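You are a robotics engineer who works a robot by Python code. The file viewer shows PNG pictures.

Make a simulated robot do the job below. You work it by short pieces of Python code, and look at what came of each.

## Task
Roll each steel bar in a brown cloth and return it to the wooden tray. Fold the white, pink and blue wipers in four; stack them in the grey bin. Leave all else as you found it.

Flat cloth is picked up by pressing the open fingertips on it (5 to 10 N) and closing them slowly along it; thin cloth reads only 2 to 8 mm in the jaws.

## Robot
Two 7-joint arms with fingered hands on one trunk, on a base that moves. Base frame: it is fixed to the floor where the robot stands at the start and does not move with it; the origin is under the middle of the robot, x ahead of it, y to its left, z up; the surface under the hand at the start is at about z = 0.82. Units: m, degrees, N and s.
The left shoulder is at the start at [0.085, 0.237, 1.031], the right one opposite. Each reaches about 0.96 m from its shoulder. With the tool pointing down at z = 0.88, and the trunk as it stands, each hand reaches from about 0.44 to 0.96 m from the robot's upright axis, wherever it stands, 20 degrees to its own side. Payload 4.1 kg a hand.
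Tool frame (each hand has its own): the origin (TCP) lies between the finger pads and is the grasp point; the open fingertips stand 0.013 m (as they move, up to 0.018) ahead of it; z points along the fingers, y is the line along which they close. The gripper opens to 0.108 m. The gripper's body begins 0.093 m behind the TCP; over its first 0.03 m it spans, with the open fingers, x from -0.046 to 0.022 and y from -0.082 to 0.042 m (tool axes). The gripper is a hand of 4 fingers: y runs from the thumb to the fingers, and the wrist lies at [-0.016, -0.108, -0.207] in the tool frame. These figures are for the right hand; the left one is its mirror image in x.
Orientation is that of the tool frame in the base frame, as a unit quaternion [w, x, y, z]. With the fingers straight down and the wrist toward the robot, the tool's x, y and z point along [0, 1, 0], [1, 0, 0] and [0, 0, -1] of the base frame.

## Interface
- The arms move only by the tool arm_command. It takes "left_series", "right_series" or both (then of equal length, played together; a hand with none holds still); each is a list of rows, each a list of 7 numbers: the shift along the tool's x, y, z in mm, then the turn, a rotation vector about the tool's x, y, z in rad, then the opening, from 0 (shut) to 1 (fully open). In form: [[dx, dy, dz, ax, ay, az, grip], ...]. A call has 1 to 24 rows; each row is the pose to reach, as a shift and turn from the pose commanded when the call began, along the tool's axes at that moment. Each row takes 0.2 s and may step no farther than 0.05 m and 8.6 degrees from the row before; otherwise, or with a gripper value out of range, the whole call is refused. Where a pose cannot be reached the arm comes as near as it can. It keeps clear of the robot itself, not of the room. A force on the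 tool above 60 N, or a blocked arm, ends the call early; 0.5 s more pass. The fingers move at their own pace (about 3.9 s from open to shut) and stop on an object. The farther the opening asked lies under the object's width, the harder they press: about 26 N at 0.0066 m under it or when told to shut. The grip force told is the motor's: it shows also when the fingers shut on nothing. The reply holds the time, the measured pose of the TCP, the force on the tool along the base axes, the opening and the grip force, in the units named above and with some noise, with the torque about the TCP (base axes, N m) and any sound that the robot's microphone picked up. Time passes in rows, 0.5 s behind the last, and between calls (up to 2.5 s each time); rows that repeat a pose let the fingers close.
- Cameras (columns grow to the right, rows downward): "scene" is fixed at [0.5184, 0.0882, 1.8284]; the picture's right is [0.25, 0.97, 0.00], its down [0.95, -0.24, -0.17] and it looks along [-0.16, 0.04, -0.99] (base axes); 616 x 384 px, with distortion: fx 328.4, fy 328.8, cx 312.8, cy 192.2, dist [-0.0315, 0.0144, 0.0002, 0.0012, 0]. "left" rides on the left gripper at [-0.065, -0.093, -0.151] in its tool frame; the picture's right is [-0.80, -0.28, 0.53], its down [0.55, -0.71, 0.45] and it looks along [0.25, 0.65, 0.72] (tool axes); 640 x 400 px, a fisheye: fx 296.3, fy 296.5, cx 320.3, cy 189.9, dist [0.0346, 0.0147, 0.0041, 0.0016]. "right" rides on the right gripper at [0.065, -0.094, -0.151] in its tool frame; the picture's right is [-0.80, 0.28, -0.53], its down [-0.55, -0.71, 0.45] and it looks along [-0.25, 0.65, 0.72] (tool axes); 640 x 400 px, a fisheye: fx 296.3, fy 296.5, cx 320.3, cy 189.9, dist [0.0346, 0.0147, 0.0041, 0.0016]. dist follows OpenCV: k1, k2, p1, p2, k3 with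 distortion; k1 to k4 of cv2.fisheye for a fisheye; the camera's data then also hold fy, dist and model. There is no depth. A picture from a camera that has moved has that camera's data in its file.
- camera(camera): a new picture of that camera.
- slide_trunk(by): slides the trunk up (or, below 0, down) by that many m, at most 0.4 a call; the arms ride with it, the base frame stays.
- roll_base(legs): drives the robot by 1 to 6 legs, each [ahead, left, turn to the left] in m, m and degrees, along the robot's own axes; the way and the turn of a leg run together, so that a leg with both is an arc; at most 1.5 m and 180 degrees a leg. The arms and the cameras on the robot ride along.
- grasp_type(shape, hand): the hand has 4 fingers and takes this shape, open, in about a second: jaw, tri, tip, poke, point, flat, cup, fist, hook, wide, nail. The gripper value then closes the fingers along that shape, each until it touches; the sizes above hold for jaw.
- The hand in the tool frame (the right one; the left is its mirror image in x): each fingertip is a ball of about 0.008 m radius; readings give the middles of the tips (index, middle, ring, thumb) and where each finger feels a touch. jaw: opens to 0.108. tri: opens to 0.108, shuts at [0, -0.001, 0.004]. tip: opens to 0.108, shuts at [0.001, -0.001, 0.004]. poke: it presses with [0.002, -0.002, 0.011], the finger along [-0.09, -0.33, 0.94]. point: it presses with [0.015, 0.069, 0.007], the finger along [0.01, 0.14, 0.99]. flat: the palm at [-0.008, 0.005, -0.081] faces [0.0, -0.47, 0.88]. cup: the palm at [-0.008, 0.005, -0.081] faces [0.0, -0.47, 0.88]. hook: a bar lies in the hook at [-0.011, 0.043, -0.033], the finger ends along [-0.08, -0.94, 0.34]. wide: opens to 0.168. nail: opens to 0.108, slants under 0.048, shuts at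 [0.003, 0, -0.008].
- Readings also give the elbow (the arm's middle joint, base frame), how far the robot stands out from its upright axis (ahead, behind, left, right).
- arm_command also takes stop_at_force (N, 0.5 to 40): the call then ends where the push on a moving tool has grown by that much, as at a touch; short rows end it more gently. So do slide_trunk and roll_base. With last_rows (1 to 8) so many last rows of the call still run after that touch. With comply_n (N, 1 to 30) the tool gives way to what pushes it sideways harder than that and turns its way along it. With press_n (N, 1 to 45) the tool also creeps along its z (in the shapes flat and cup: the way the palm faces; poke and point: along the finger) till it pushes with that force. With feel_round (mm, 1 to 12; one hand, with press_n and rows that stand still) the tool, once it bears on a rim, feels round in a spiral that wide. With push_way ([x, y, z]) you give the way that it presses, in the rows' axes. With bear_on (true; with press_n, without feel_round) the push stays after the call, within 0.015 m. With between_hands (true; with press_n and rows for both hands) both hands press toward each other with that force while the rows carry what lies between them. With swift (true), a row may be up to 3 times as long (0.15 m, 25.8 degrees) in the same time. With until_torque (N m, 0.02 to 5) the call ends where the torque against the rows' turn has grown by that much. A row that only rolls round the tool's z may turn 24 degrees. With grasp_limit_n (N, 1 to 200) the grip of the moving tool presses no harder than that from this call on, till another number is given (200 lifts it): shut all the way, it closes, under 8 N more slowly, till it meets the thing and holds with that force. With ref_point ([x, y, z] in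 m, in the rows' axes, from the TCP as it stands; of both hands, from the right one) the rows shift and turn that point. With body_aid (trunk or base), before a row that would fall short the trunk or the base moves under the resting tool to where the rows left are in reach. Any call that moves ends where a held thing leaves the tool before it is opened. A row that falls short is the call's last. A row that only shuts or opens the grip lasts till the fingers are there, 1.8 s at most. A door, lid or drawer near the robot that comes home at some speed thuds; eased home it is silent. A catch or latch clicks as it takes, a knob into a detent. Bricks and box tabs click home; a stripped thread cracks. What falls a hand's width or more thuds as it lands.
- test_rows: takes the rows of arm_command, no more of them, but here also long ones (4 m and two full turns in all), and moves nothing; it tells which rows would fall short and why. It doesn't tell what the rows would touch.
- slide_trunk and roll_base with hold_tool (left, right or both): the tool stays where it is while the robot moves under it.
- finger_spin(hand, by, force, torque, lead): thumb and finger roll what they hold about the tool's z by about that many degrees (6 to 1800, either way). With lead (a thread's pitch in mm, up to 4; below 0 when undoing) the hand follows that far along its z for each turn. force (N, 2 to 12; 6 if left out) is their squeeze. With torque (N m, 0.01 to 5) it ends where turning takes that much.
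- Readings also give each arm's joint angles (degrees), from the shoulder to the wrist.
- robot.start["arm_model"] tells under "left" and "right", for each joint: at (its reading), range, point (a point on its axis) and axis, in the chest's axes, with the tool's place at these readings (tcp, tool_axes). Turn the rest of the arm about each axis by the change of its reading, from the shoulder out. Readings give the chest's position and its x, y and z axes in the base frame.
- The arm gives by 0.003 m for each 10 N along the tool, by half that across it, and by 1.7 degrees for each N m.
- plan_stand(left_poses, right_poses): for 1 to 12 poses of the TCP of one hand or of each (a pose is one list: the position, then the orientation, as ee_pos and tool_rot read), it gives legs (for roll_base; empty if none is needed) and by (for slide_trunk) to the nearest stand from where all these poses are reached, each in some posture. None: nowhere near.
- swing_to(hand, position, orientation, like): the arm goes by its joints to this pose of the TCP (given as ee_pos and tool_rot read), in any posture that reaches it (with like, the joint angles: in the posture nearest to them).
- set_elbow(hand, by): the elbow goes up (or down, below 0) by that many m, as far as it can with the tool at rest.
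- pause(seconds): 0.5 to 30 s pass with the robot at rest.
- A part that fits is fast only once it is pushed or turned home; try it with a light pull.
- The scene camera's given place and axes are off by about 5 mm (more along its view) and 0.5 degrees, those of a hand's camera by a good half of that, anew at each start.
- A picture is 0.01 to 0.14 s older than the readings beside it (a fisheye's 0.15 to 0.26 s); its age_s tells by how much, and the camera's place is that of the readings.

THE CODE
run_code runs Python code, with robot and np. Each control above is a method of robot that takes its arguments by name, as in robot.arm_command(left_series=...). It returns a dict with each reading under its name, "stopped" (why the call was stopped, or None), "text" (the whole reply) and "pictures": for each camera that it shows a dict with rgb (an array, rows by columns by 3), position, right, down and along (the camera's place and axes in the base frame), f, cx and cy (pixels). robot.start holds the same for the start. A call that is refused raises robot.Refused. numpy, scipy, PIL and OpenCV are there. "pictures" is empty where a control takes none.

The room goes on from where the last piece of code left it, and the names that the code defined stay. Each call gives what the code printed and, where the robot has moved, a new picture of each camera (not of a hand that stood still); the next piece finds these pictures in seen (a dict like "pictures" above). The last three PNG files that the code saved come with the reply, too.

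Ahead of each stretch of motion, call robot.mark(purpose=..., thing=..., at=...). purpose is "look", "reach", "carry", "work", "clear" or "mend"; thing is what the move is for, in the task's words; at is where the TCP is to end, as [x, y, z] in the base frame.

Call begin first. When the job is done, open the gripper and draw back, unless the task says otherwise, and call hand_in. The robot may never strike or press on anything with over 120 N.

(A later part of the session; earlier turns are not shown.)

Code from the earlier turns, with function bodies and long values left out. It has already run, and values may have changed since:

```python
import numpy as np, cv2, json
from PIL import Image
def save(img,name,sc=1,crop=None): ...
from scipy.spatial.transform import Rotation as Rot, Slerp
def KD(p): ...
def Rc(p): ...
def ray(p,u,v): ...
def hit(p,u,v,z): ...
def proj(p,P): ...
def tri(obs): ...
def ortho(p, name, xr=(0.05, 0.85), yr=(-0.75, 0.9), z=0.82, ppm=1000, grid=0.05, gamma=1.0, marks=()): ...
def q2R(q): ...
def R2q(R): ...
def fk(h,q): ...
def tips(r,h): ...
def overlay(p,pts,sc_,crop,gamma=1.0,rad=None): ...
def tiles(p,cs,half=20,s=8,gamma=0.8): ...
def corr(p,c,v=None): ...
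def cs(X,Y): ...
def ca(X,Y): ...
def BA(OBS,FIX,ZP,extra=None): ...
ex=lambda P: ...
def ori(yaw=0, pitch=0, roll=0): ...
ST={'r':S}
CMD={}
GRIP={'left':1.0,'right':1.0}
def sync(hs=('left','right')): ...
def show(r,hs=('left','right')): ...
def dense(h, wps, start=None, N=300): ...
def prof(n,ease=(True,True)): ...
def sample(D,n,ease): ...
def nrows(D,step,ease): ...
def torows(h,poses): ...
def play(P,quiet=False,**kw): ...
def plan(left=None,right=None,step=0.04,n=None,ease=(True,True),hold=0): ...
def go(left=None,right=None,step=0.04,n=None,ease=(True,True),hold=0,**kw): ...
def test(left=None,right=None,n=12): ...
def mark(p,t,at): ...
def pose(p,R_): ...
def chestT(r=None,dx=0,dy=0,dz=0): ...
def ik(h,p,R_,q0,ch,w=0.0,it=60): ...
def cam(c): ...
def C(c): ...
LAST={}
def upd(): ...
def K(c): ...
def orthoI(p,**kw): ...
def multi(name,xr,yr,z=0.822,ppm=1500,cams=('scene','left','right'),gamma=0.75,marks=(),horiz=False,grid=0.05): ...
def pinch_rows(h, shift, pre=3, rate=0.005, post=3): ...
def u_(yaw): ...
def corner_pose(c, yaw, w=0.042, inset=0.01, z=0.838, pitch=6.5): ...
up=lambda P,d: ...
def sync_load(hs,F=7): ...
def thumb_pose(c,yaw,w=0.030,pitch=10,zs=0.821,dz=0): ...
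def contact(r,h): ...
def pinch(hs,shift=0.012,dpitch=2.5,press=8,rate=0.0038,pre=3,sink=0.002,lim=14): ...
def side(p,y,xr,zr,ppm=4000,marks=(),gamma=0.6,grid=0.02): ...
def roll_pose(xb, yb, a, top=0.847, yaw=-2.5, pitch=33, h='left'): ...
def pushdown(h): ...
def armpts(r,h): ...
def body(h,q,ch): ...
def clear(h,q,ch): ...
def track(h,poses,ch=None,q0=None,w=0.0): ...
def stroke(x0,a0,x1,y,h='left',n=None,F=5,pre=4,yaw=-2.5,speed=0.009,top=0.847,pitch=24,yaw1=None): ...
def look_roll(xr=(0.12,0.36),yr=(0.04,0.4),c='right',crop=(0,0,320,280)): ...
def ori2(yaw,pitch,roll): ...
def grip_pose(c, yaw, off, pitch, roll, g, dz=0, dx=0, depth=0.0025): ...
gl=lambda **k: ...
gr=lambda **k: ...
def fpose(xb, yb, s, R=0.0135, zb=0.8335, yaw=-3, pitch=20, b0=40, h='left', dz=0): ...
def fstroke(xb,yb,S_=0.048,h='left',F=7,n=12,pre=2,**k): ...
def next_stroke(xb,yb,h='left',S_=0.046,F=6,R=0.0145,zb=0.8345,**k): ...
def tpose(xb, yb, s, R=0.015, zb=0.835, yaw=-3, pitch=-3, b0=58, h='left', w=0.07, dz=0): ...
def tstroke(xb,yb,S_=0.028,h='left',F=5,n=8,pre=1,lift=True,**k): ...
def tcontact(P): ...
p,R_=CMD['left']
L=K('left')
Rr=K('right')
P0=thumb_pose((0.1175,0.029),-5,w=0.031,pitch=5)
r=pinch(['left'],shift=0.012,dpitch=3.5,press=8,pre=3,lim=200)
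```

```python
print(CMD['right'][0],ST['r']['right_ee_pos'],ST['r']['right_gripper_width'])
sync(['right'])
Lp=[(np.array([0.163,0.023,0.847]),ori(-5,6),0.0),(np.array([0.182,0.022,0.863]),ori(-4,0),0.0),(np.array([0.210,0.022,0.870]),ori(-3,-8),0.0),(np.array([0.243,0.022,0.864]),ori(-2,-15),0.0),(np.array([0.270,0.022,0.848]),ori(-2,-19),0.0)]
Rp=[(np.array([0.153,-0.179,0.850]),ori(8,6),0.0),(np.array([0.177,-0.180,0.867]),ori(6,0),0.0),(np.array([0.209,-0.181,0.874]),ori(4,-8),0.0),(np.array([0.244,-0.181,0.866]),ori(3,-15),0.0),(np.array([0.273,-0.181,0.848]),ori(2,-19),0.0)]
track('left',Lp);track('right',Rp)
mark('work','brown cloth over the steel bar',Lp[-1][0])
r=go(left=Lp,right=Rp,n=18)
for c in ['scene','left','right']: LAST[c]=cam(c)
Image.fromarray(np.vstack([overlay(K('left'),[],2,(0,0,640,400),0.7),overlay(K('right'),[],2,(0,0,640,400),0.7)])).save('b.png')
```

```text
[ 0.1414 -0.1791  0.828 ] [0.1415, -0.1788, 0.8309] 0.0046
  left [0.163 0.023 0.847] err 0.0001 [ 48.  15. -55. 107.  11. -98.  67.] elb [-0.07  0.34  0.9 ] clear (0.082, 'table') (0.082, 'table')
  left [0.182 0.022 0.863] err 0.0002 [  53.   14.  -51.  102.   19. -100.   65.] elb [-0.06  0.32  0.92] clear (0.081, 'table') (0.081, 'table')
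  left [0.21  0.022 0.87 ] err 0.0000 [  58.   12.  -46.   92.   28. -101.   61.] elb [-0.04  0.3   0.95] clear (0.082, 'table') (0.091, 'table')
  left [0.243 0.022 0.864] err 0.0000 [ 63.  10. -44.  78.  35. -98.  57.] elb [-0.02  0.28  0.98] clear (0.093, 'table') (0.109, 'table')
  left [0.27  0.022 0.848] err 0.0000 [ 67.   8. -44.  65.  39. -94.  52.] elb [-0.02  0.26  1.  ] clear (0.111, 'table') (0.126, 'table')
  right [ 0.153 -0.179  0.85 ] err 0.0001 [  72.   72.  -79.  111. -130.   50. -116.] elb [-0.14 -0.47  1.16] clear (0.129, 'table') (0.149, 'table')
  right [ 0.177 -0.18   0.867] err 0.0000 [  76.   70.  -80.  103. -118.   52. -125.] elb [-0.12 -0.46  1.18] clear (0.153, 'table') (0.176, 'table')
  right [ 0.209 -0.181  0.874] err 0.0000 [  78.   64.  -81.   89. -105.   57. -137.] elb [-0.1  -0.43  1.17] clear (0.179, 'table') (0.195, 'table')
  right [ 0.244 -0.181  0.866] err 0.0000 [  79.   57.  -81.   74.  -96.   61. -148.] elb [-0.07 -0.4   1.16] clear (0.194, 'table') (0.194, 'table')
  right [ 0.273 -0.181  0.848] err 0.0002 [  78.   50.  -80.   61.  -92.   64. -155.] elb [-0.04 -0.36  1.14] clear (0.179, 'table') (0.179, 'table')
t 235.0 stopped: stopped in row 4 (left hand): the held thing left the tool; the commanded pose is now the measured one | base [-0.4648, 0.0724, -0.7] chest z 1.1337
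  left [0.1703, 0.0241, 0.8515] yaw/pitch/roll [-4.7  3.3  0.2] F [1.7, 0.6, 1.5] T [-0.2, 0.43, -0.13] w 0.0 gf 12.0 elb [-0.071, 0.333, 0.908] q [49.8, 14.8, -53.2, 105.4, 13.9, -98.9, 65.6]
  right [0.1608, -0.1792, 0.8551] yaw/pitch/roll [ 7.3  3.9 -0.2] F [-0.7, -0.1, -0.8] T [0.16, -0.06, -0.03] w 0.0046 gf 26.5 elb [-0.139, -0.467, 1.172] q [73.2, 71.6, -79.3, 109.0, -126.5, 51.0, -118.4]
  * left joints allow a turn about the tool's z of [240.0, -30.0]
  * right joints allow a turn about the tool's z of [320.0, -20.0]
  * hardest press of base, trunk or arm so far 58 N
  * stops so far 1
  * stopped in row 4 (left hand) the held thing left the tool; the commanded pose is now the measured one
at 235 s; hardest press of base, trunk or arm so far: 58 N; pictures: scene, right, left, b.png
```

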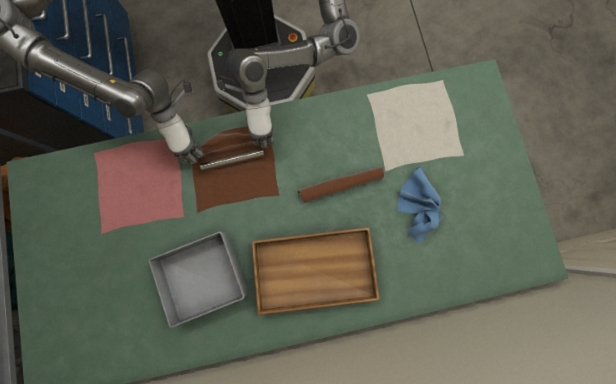

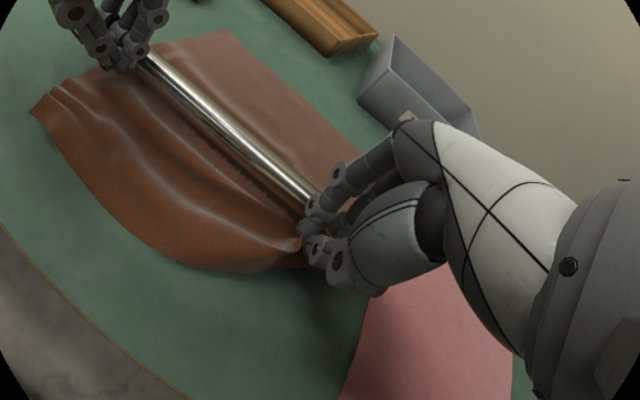

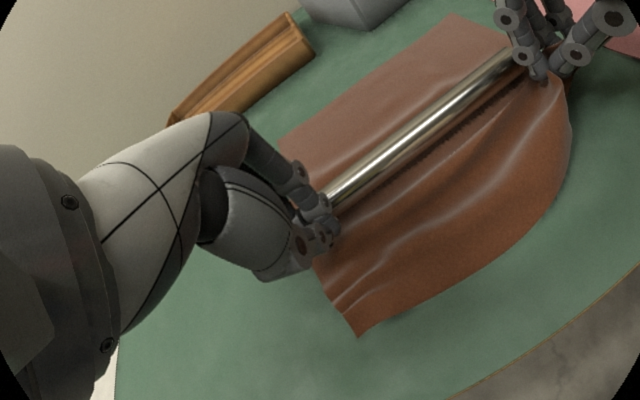

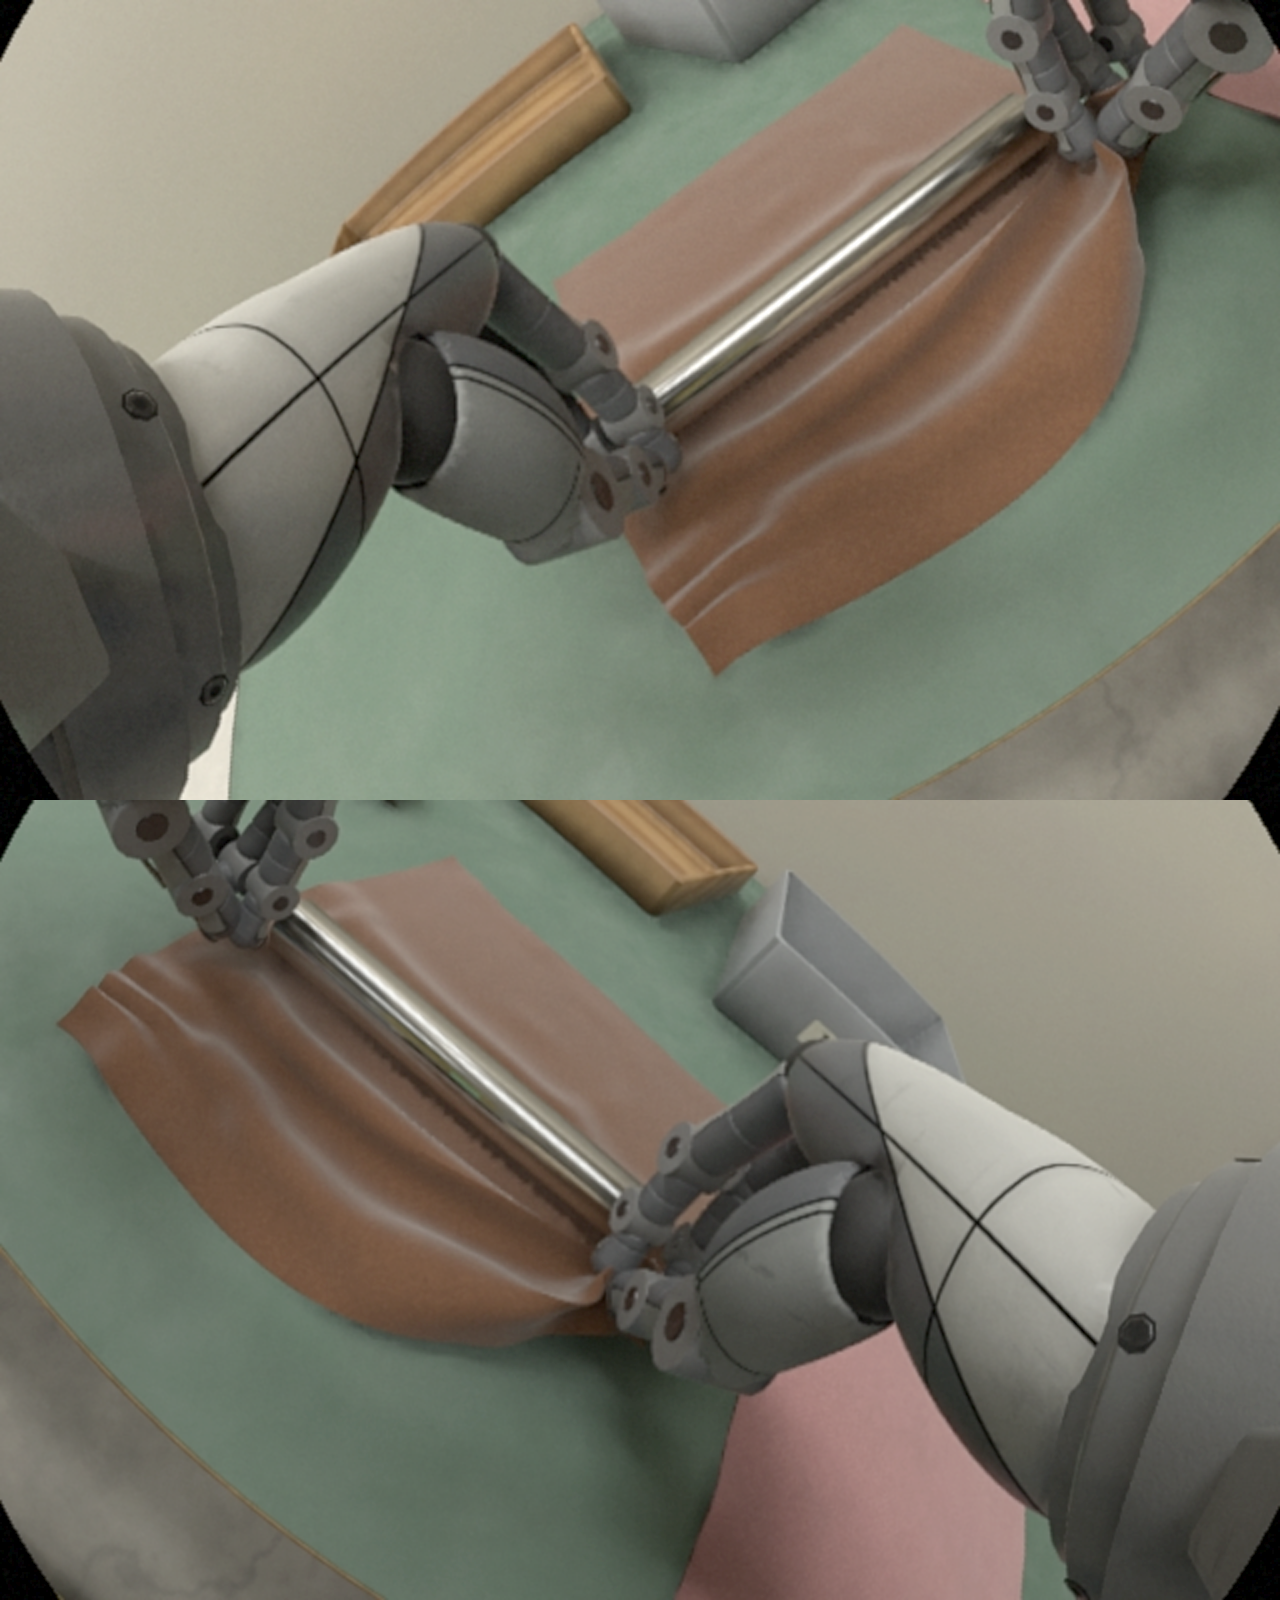

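```python
L=K('left');Rr=K('right')
Image.fromarray(np.vstack([overlay(L,[],5,(280,170,560,350),0.7),overlay(Rr,[],5,(10,40,290,260),0.7)])).save('b.png')
multi('c.png',(0.08,0.24),(-0.12,0.06),z=0.826,ppm=4500,gamma=0.6,horiz=True,grid=0.01,cams=('left','right'))
print(ST['r']['left_fingertips'],ST['r']['right_fingertips'])
print([k for k in ST['r'] if 'touch' in k])
```

```text
[[-0.0101, 0.0099, 0.0045], [0.0101, 0.0025, 0.0033], [0.0268, 0.0013, -0.0008], [-0.0014, -0.0012, 0.0023]] [[0.0124, 0.0131, 0.0042], [-0.01, 0.0089, 0.0019], [-0.0271, 0.0059, 0.0005], [0.0031, 0.001, -0.0007]]
[]
at 235 s; hardest press of base, trunk or arm so far: 58 N; pictures: b.png, c.png
```

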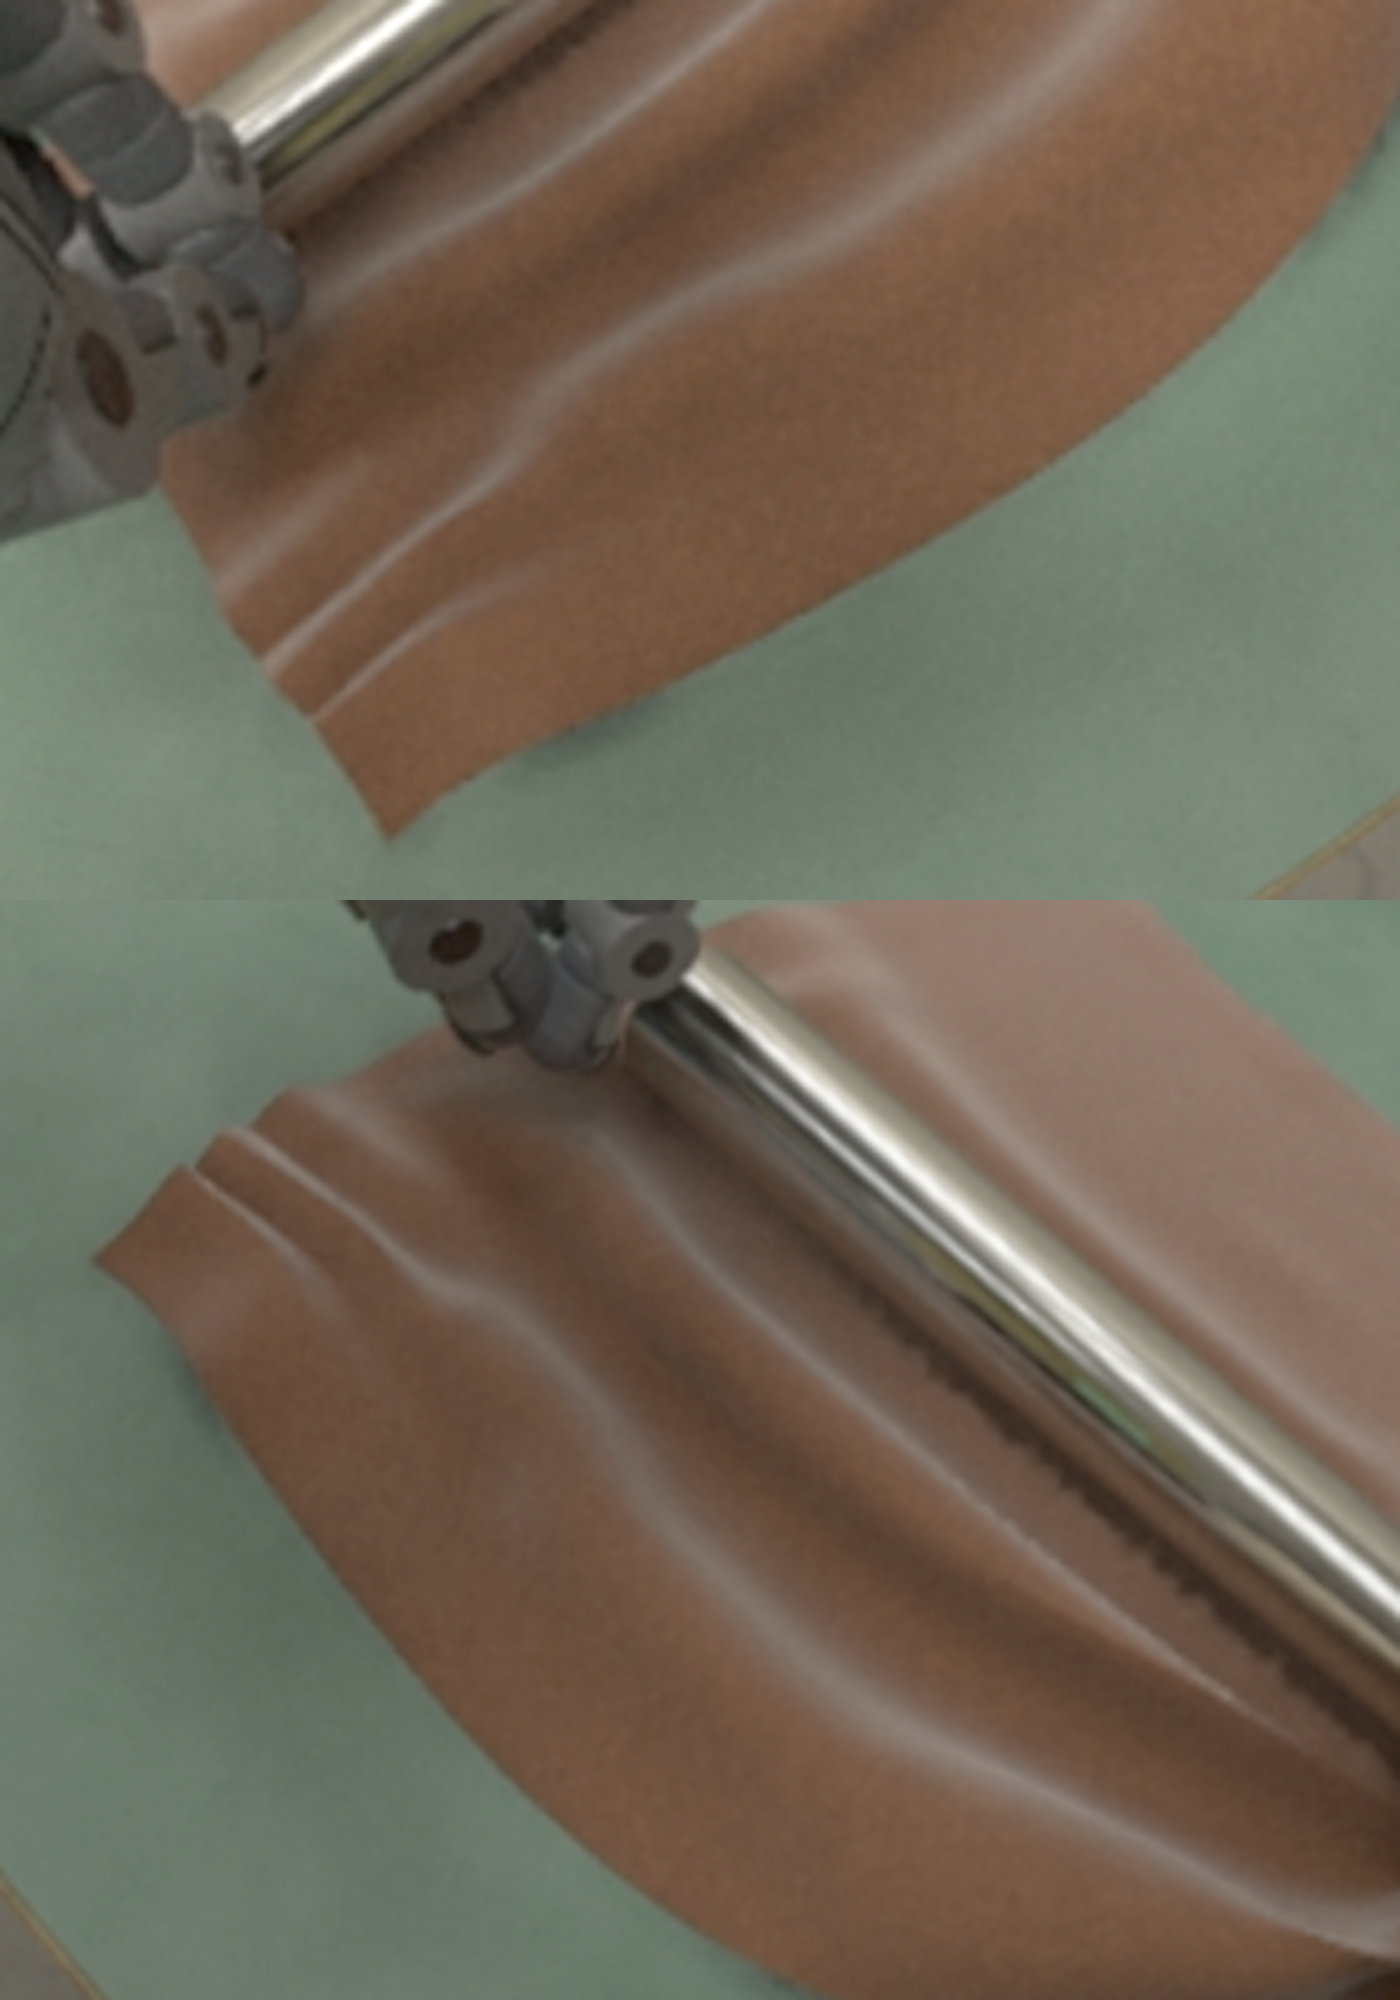

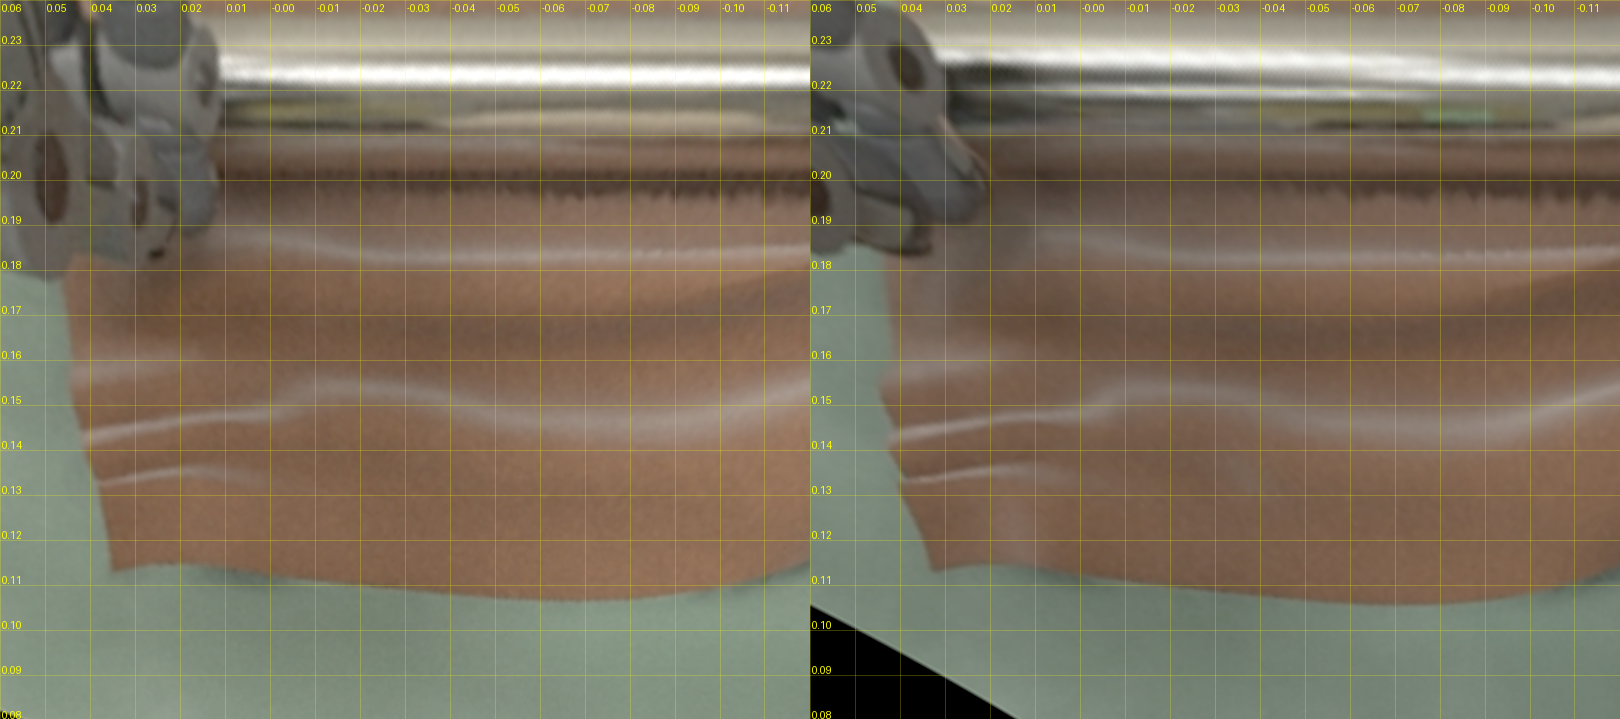

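```python
def gather(hs,w1=0.0145,shift=0.012,dpitch=2.5,press=8,rate=0.0038,pre=3,sink=0.002,shut=False,**kw):
    P={}
    w0=max(GRIP[h] for h in hs)*0.108; n=max(int(np.ceil((w0-w1)/rate)),0)
    for h in hs:
        p,R_=CMD[h]; g0=GRIP[h]; u=R_[:,1]*[1,1,0]; u/=np.linalg.norm(u); ax=np.cross(u,[0,0,1.])
        ws=(list(np.linspace(g0*0.108,w1,n+1)[1:]) if n else [])+([0,0,0] if shut else [])
        rows=[(p,R_,g0)]*pre
        for i,w in enumerate(ws):
            s=(i+1)/len(ws); rows.append((p+u*shift*s-[0,0,sink*s],Rot.from_rotvec(ax*np.radians(dpitch*s)).as_matrix()@R_,w/0.108))
        P[h]=rows+[rows[-1]]*(2 if shut else 0)
    r=play(P,press_n=press,**kw); sync_load(hs,press-1)
    for h in hs: print(h,r[h+'_fingertips'],'tips z',tips(r,h)[:,2].round(4))
    return r
sync(['left'])
P0=thumb_pose((0.116,0.023),-8,w=0.048,pitch=3.5)
print(P0[0])
mark('mend','corner of brown cloth',P0[0])
r=go(left=[(P0[0]+[0.0,0.0,0.018],P0[1],P0[2]),(P0[0]+[0,0,0.013],),(P0[0]+[0,0,0.001],)],n=11,quiet=True)
mark('work','corner of brown cloth',P0[0]+[0.012,0,0])
r=gather(['left'],w1=0.018,shift=0.009,dpitch=1.5,press=9,pre=3,sink=0.001)
for c in ['scene','left','right']: LAST[c]=cam(c)
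Image.fromarray(np.vstack([overlay(K('left'),[],4,(220,130,520,340),0.7),overlay(K('right'),[],5,(20,0,260,170),0.7)])).save('b.png')
```

```text
[0.1494316  0.0183015  0.83578859]
t 240.7 stopped: None | base [-0.4648, 0.0724, -0.7] chest z 1.1339
  left [0.1596, 0.0161, 0.8326] yaw/pitch/roll [-8.1  5.1 -0.4] F [3.5, -0.7, 13.9] T [-0.28, 0.17, 0.05] w 0.0164 gf 0.0 elb [-0.084, 0.339, 0.893] q [47.0, 15.2, -55.2, 106.4, 11.0, -94.5, 64.5]
  * left_touch [None, None, None, [-0.0044, -0.0128, 0.0114]]
  * left joints allow a turn about the tool's z of [240.0, -40.0]
  * hardest press of base, trunk or arm so far 58 N
  * stops so far 1
left [[-0.0081, 0.0169, 0.0037], [0.0102, 0.0172, 0.0041], [0.027, 0.0169, -0.0003], [-0.0016, -0.01, 0.0018]] tips z [0.8305 0.83   0.8342 0.8299]
at 241 s; hardest press of base, trunk or arm so far: 58 N; pictures: scene, left, b.png
```

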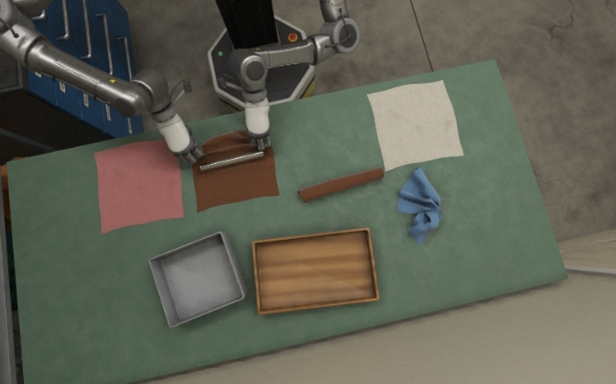

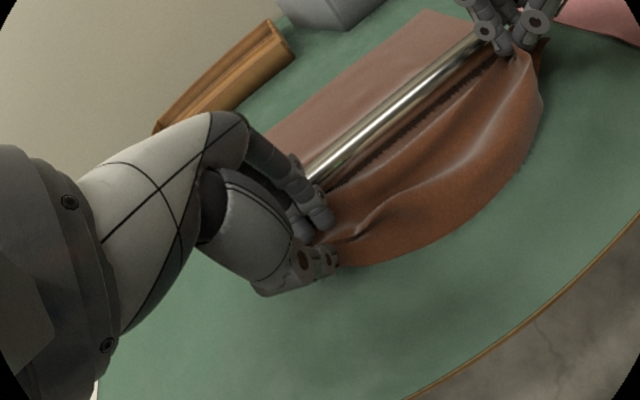

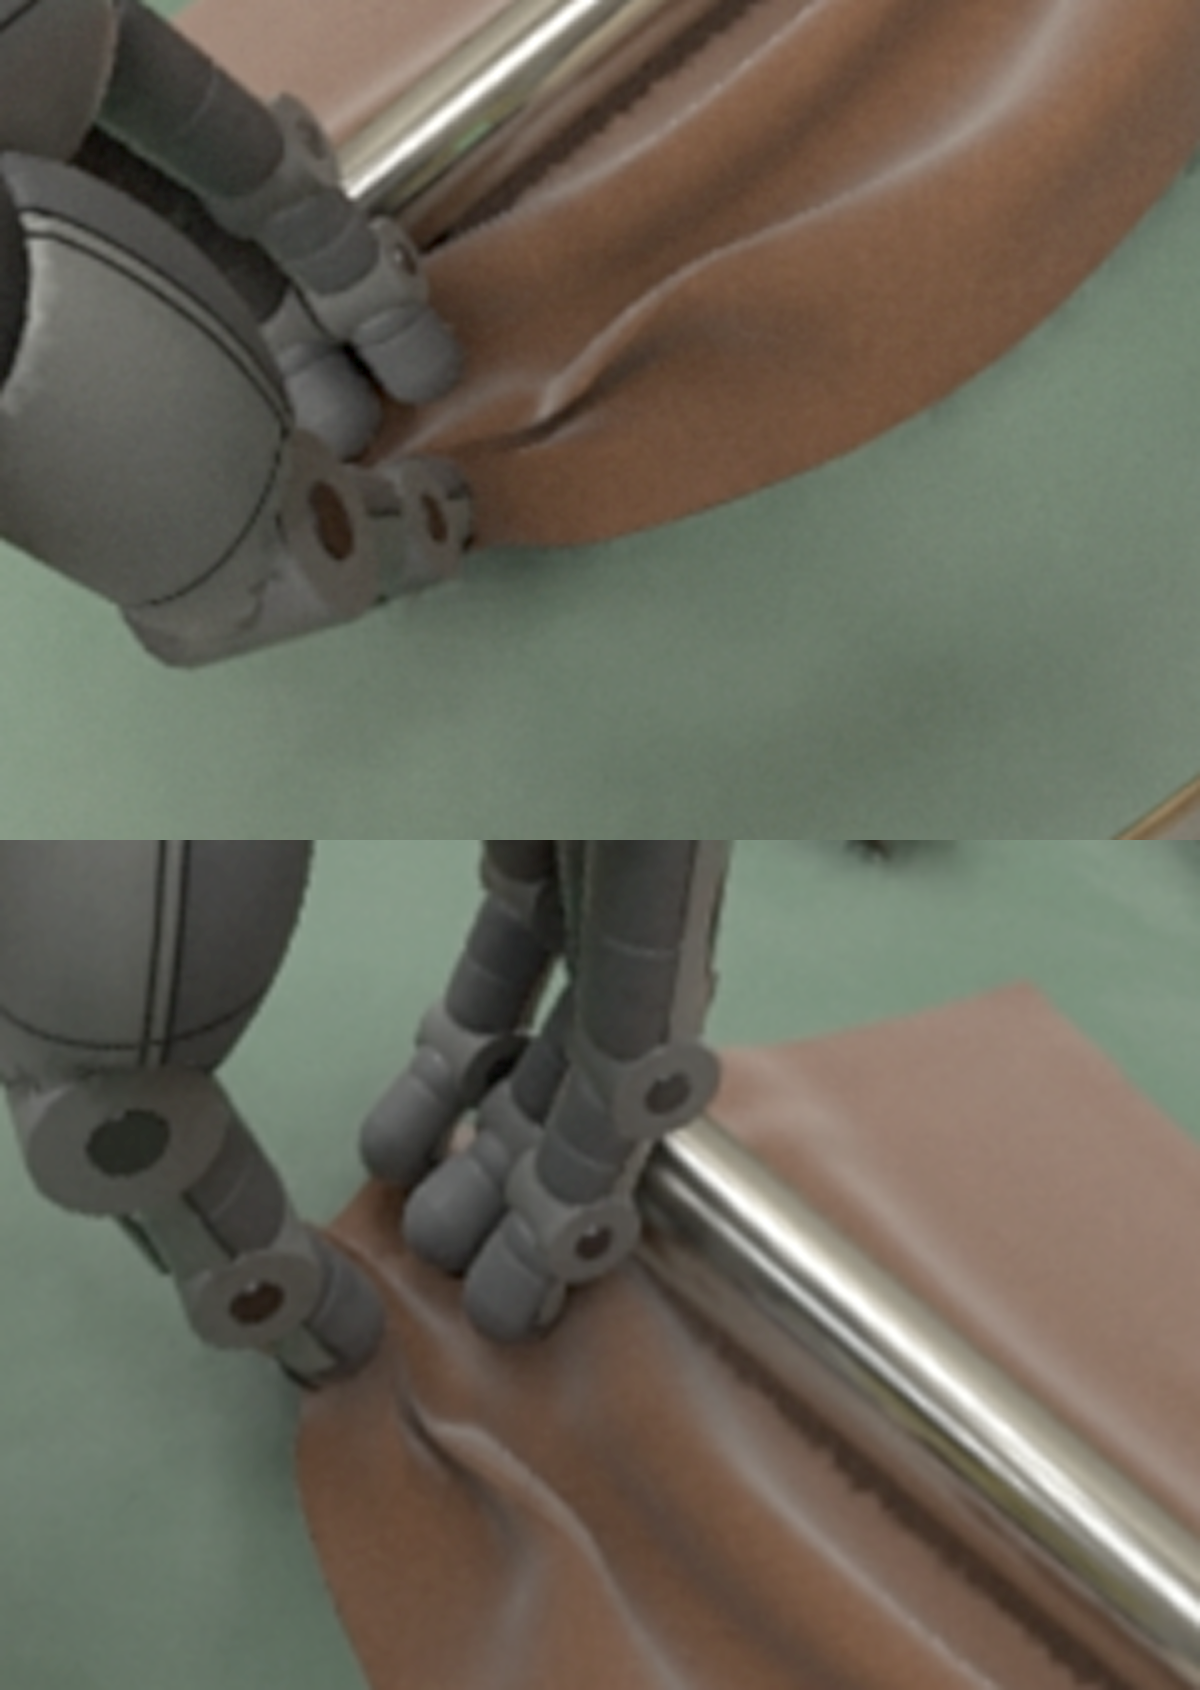

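```python
r=gather(['left'],w1=0.0135,shift=0.002,dpitch=2.0,press=9,pre=0,sink=0.001,shut=True)
for c in ['scene','left','right']: LAST[c]=cam(c)
Image.fromarray(np.vstack([overlay(K('left'),[],4,(220,130,520,340),0.7),overlay(K('right'),[],5,(20,0,260,170),0.7)])).save('b.png')
```

```text
t 242.7 stopped: None | base [-0.4648, 0.0724, -0.7] chest z 1.1338
  left [0.16, 0.0165, 0.8305] yaw/pitch/roll [-8.   7.1 -0.4] F [-0.7, 2.1, 9.4] T [-0.36, 0.13, -0.01] w 0.0 gf 26.1 elb [-0.087, 0.342, 0.889] q [46.3, 15.5, -56.2, 106.7, 8.5, -93.3, 65.1]
  * left_mean force [0.31, 1.15, 10.47]
  * right_mean force [-0.93, 0.8, 0.13]
  * left joints allow a turn about the tool's z of [240.0, -40.0]
  * hardest press of base, trunk or arm so far 58 N
  * stops so far 1
left [[-0.014, 0.0033, 0.0017], [0.01, 0.0015, -0.0005], [0.0276, 0.0039, 0.0009], [-0.0039, 0.0079, -0.0027]] tips z [0.8293 0.8311 0.8299 0.8342]
at 243 s; hardest press of base, trunk or arm so far: 58 N; pictures: scene, left, b.png
```

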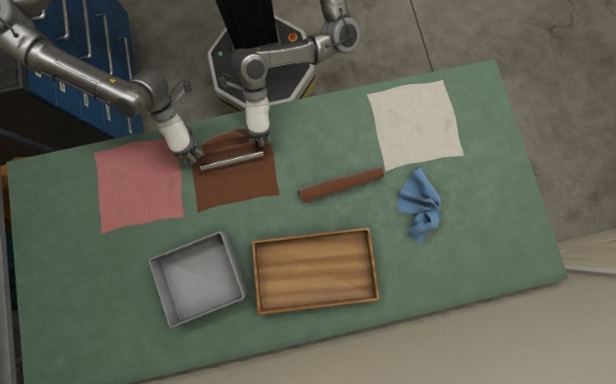

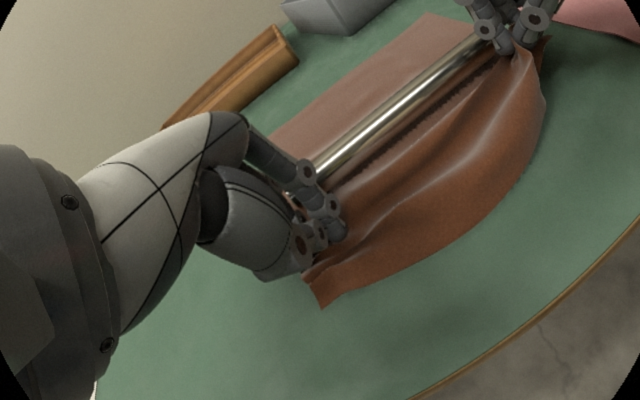

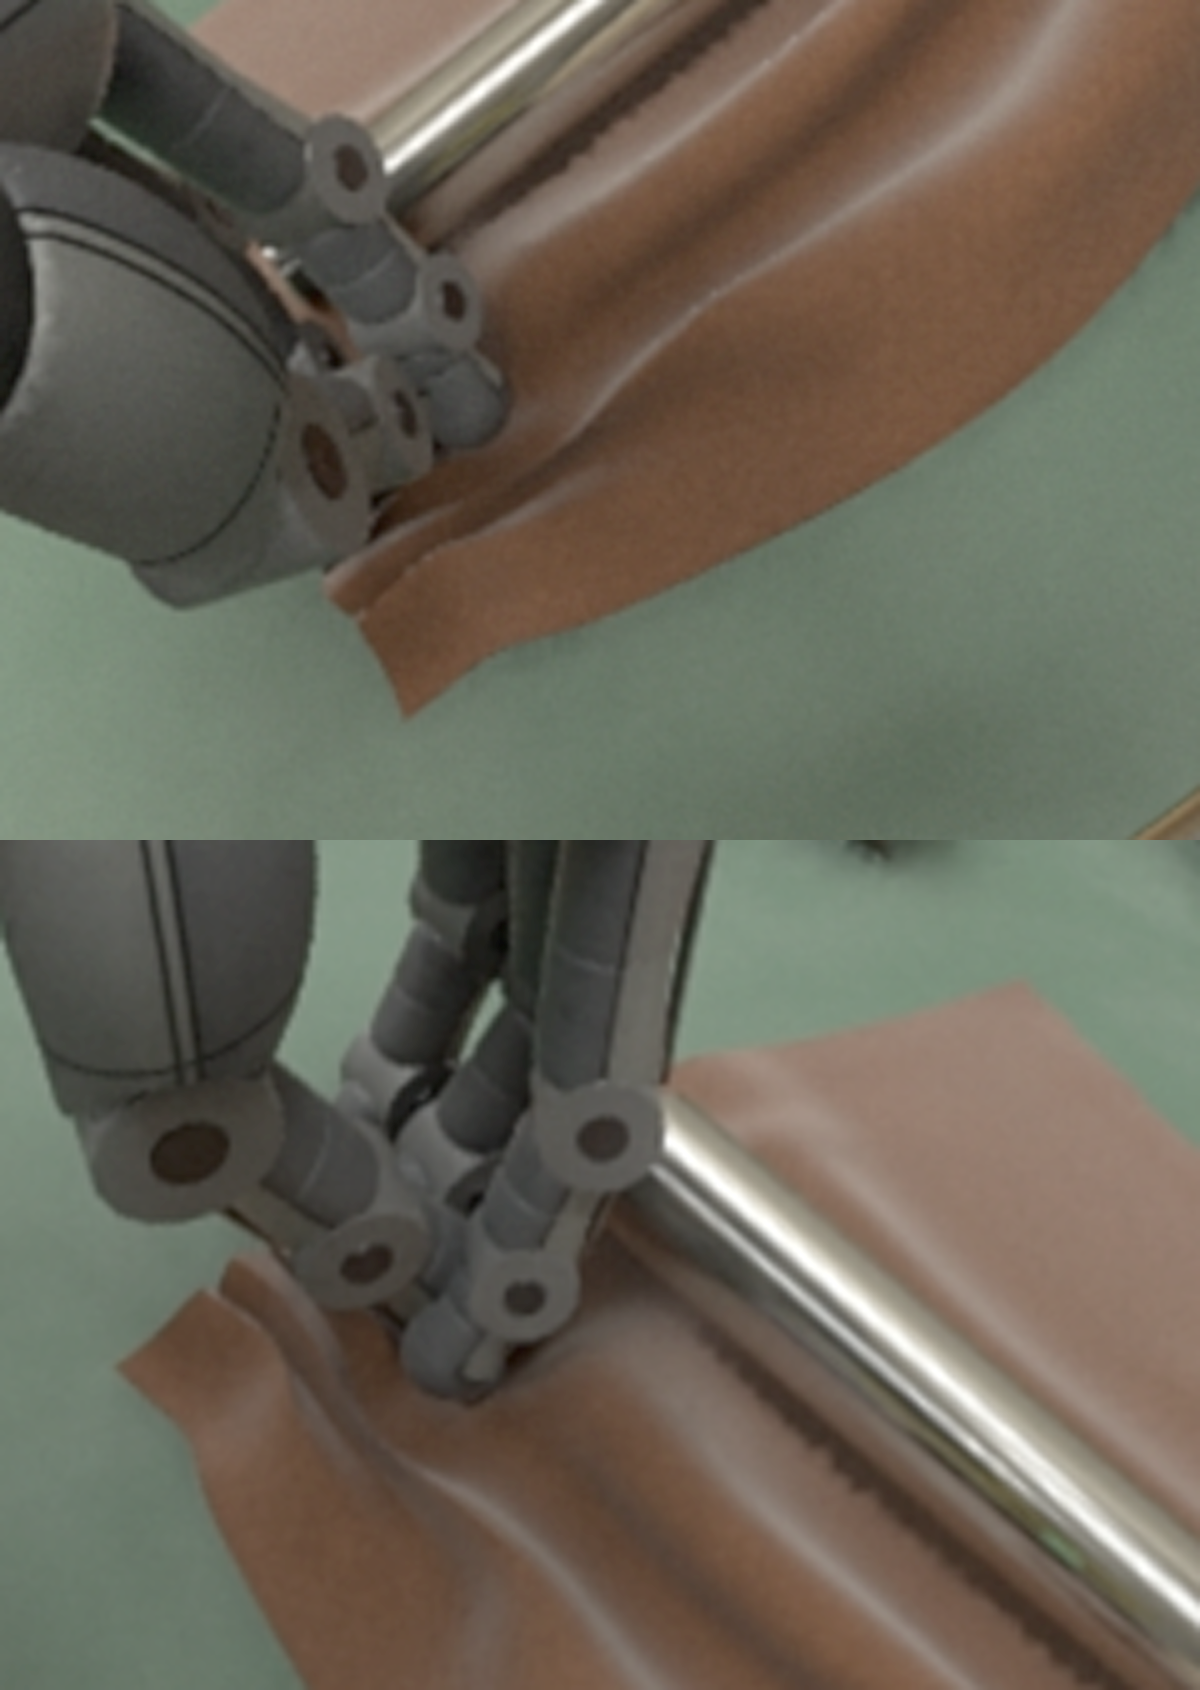

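```python
L=K('left');Rr=K('right')
def T2(a,b): return tri([(L,220+a[0]/4,130+a[1]/4),(Rr,20+b[0]/5,(b[1]-840)/5)])
pts=[T2((407,718),(116,1366)),T2((360,615),(207,1290)),T2((325,585),(235,1258)),T2((490,657),(190,1437))]
for p in pts: print(p[0].round(4),p[1])
print(r['text'])
print([k for k in robot.start.keys()])
```

```text
[0.1265 0.037  0.8195] [0.0003, 0.0003]
[0.1409 0.0335 0.8289] [0.0001, 0.0001]
[0.1479 0.0361 0.8302] [0.0006, 0.0006]
[0.1292 0.0217 0.8158] [0.0002, 0.0002]
t: 242.7
left_ee_pos: [0.16, 0.0165, 0.8305]
left_tool_rot: [0.049, 0.753, 0.655, 0.038]
left_contact_force: [-0.7, 2.1, 9.4]
left_mean force: [0.31, 1.15, 10.47]
left_torque: [-0.36, 0.13, -0.01]
left_gripper_width: 0.0
left_gripper_force: 26.1
left_shape: jaw
left_fingertips: [[-0.014, 0.0033, 0.0017], [0.01, 0.0015, -0.0005], [0.0276, 0.0039, 0.0009], [-0.0039, 0.0079, -0.0027]]
left_joint angles: [46.3, 15.5, -56.2, 106.7, 8.5, -93.3, 65.1]
left_elbow: [-0.087, 0.342, 0.889]
right_ee_pos: [0.1601, -0.1793, 0.8556]
right_tool_rot: [0.025, 0.66, 0.75, 0.026]
right_contact_force: [-0.9, 0.8, 0.0]
right_mean force: [-0.93, 0.8, 0.13]
right_torque: [-0.05, 0.05, -0.11]
right_gripper_width: 0.0046
right_gripper_force: 25.9
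right_shape: jaw
right_fingertips: [[0.0124, 0.0131, 0.0042], [-0.01, 0.0089, 0.0019], [-0.0271, 0.0059, 0.0005], [0.0031, 0.001, -0.0007]]
right_joint angles: [73.1, 71.5, -79.3, 108.9, -126.6, 50.9, -118.4]
right_elbow: [-0.139, -0.467, 1.172]
left joints allow a turn about the tool's z of: [240.0, -40.0]
trunk travel left (down, up): [-0.641, 0.299]
robot x, y, heading: [-0.4648, 0.0724, -0.7]
stands out: [0.68, 0.29, 0.34, 0.61]
chest position: [-0.4605, 0.0693, 1.1338]
chest axes: [[0.9999, -0.0102, -0.003], [0.0102, 0.9999, 0.0012], [0.003, -0.0012, 1.0]]
hardest press of base, trunk or arm so far: 58 N
stops so far: 1
['stopped', 'text', 't', 'left_ee_pos', 'left_tool_rot', 'left_contact_force', 'left_torque', 'left_gripper_width', 'left_gripper_force', 'left_shape', 'left_fingertips', 'left_joint angles', 'left_elbow', 'right_ee_pos', 'right_tool_rot', 'right_contact_force', 'right_torque', 'right_gripper_width', 'right_gripper_force', 'right_shape', 'right_fingertips', 'right_joint angles', 'right_elbow', 'trunk travel left (down, up)', 'robot x, y, heading', 'stands out', 'chest position', 'chest axes', 'pictures', 'arm_model']
at 243 s; hardest press of base, trunk or arm so far: 58 N; pictures: none, as the robot has not moved
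```

```python
sync(['left'])
A=thumb_pose((0.1335,0.027),-4,w=0.020,pitch=9)
mark('mend','corner of brown cloth',A[0])
p,R_=CMD['left']
r=go(left=[(p+[0,0,0.014],R_,0.06),(A[0]+[0.002,0,0.016],A[1],A[2]),(A[0]+[0,0,0.010],),(A[0]+[0,0,0.001],)],n=9,quiet=True)
rows=[A]*2+[thumb_pose((0.1335-0.039*s,0.027+0.005*s),-4,w=0.020+0.022*s,pitch=9-3*s) for s in prof(9)]
mark('mend','corner of brown cloth',rows[-1][0])
r=play({'left':rows},press_n=6); sync_load(['left'],5)
print(tips(r,'left').round(4))
for c in ['scene','left','right']: LAST[c]=cam(c)
Image.fromarray(np.vstack([overlay(K('left'),[],4,(220,130,520,340),0.7),overlay(K('right'),[],5,(0,20,240,190),0.7)])).save('b.png')
multi('c.png',(0.06,0.24),(-0.08,0.08),z=0.822,ppm=4000,gamma=0.6,horiz=True,grid=0.01,cams=('left','right'))
```

```text
t 247.9 stopped: None | base [-0.4648, 0.0724, -0.7] chest z 1.1338
  left [0.1257, 0.0298, 0.8363] yaw/pitch/roll [-4.   6.1  0.5] F [4.8, -0.3, 7.0] T [0.0, 0.47, -0.06] w 0.0436 gf 0.1 elb [-0.099, 0.34, 0.876] q [43.9, 14.5, -56.3, 112.6, 5.7, -102.1, 67.1]
  * left_touch [None, None, None, [-0.0012, -0.0353, 0.0129]]
  * left joints allow a turn about the tool's z of [260.0, -20.0]
  * hardest press of base, trunk or arm so far 58 N
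  * stops so far 1
[[0.1543 0.0182 0.8354]
 [0.1536 0.0373 0.8337]
 [0.1567 0.0552 0.8393]
 [0.095  0.0343 0.8301]]
at 248 s; hardest press of base, trunk or arm so far: 58 N; pictures: scene, left, b.png, c.png
```

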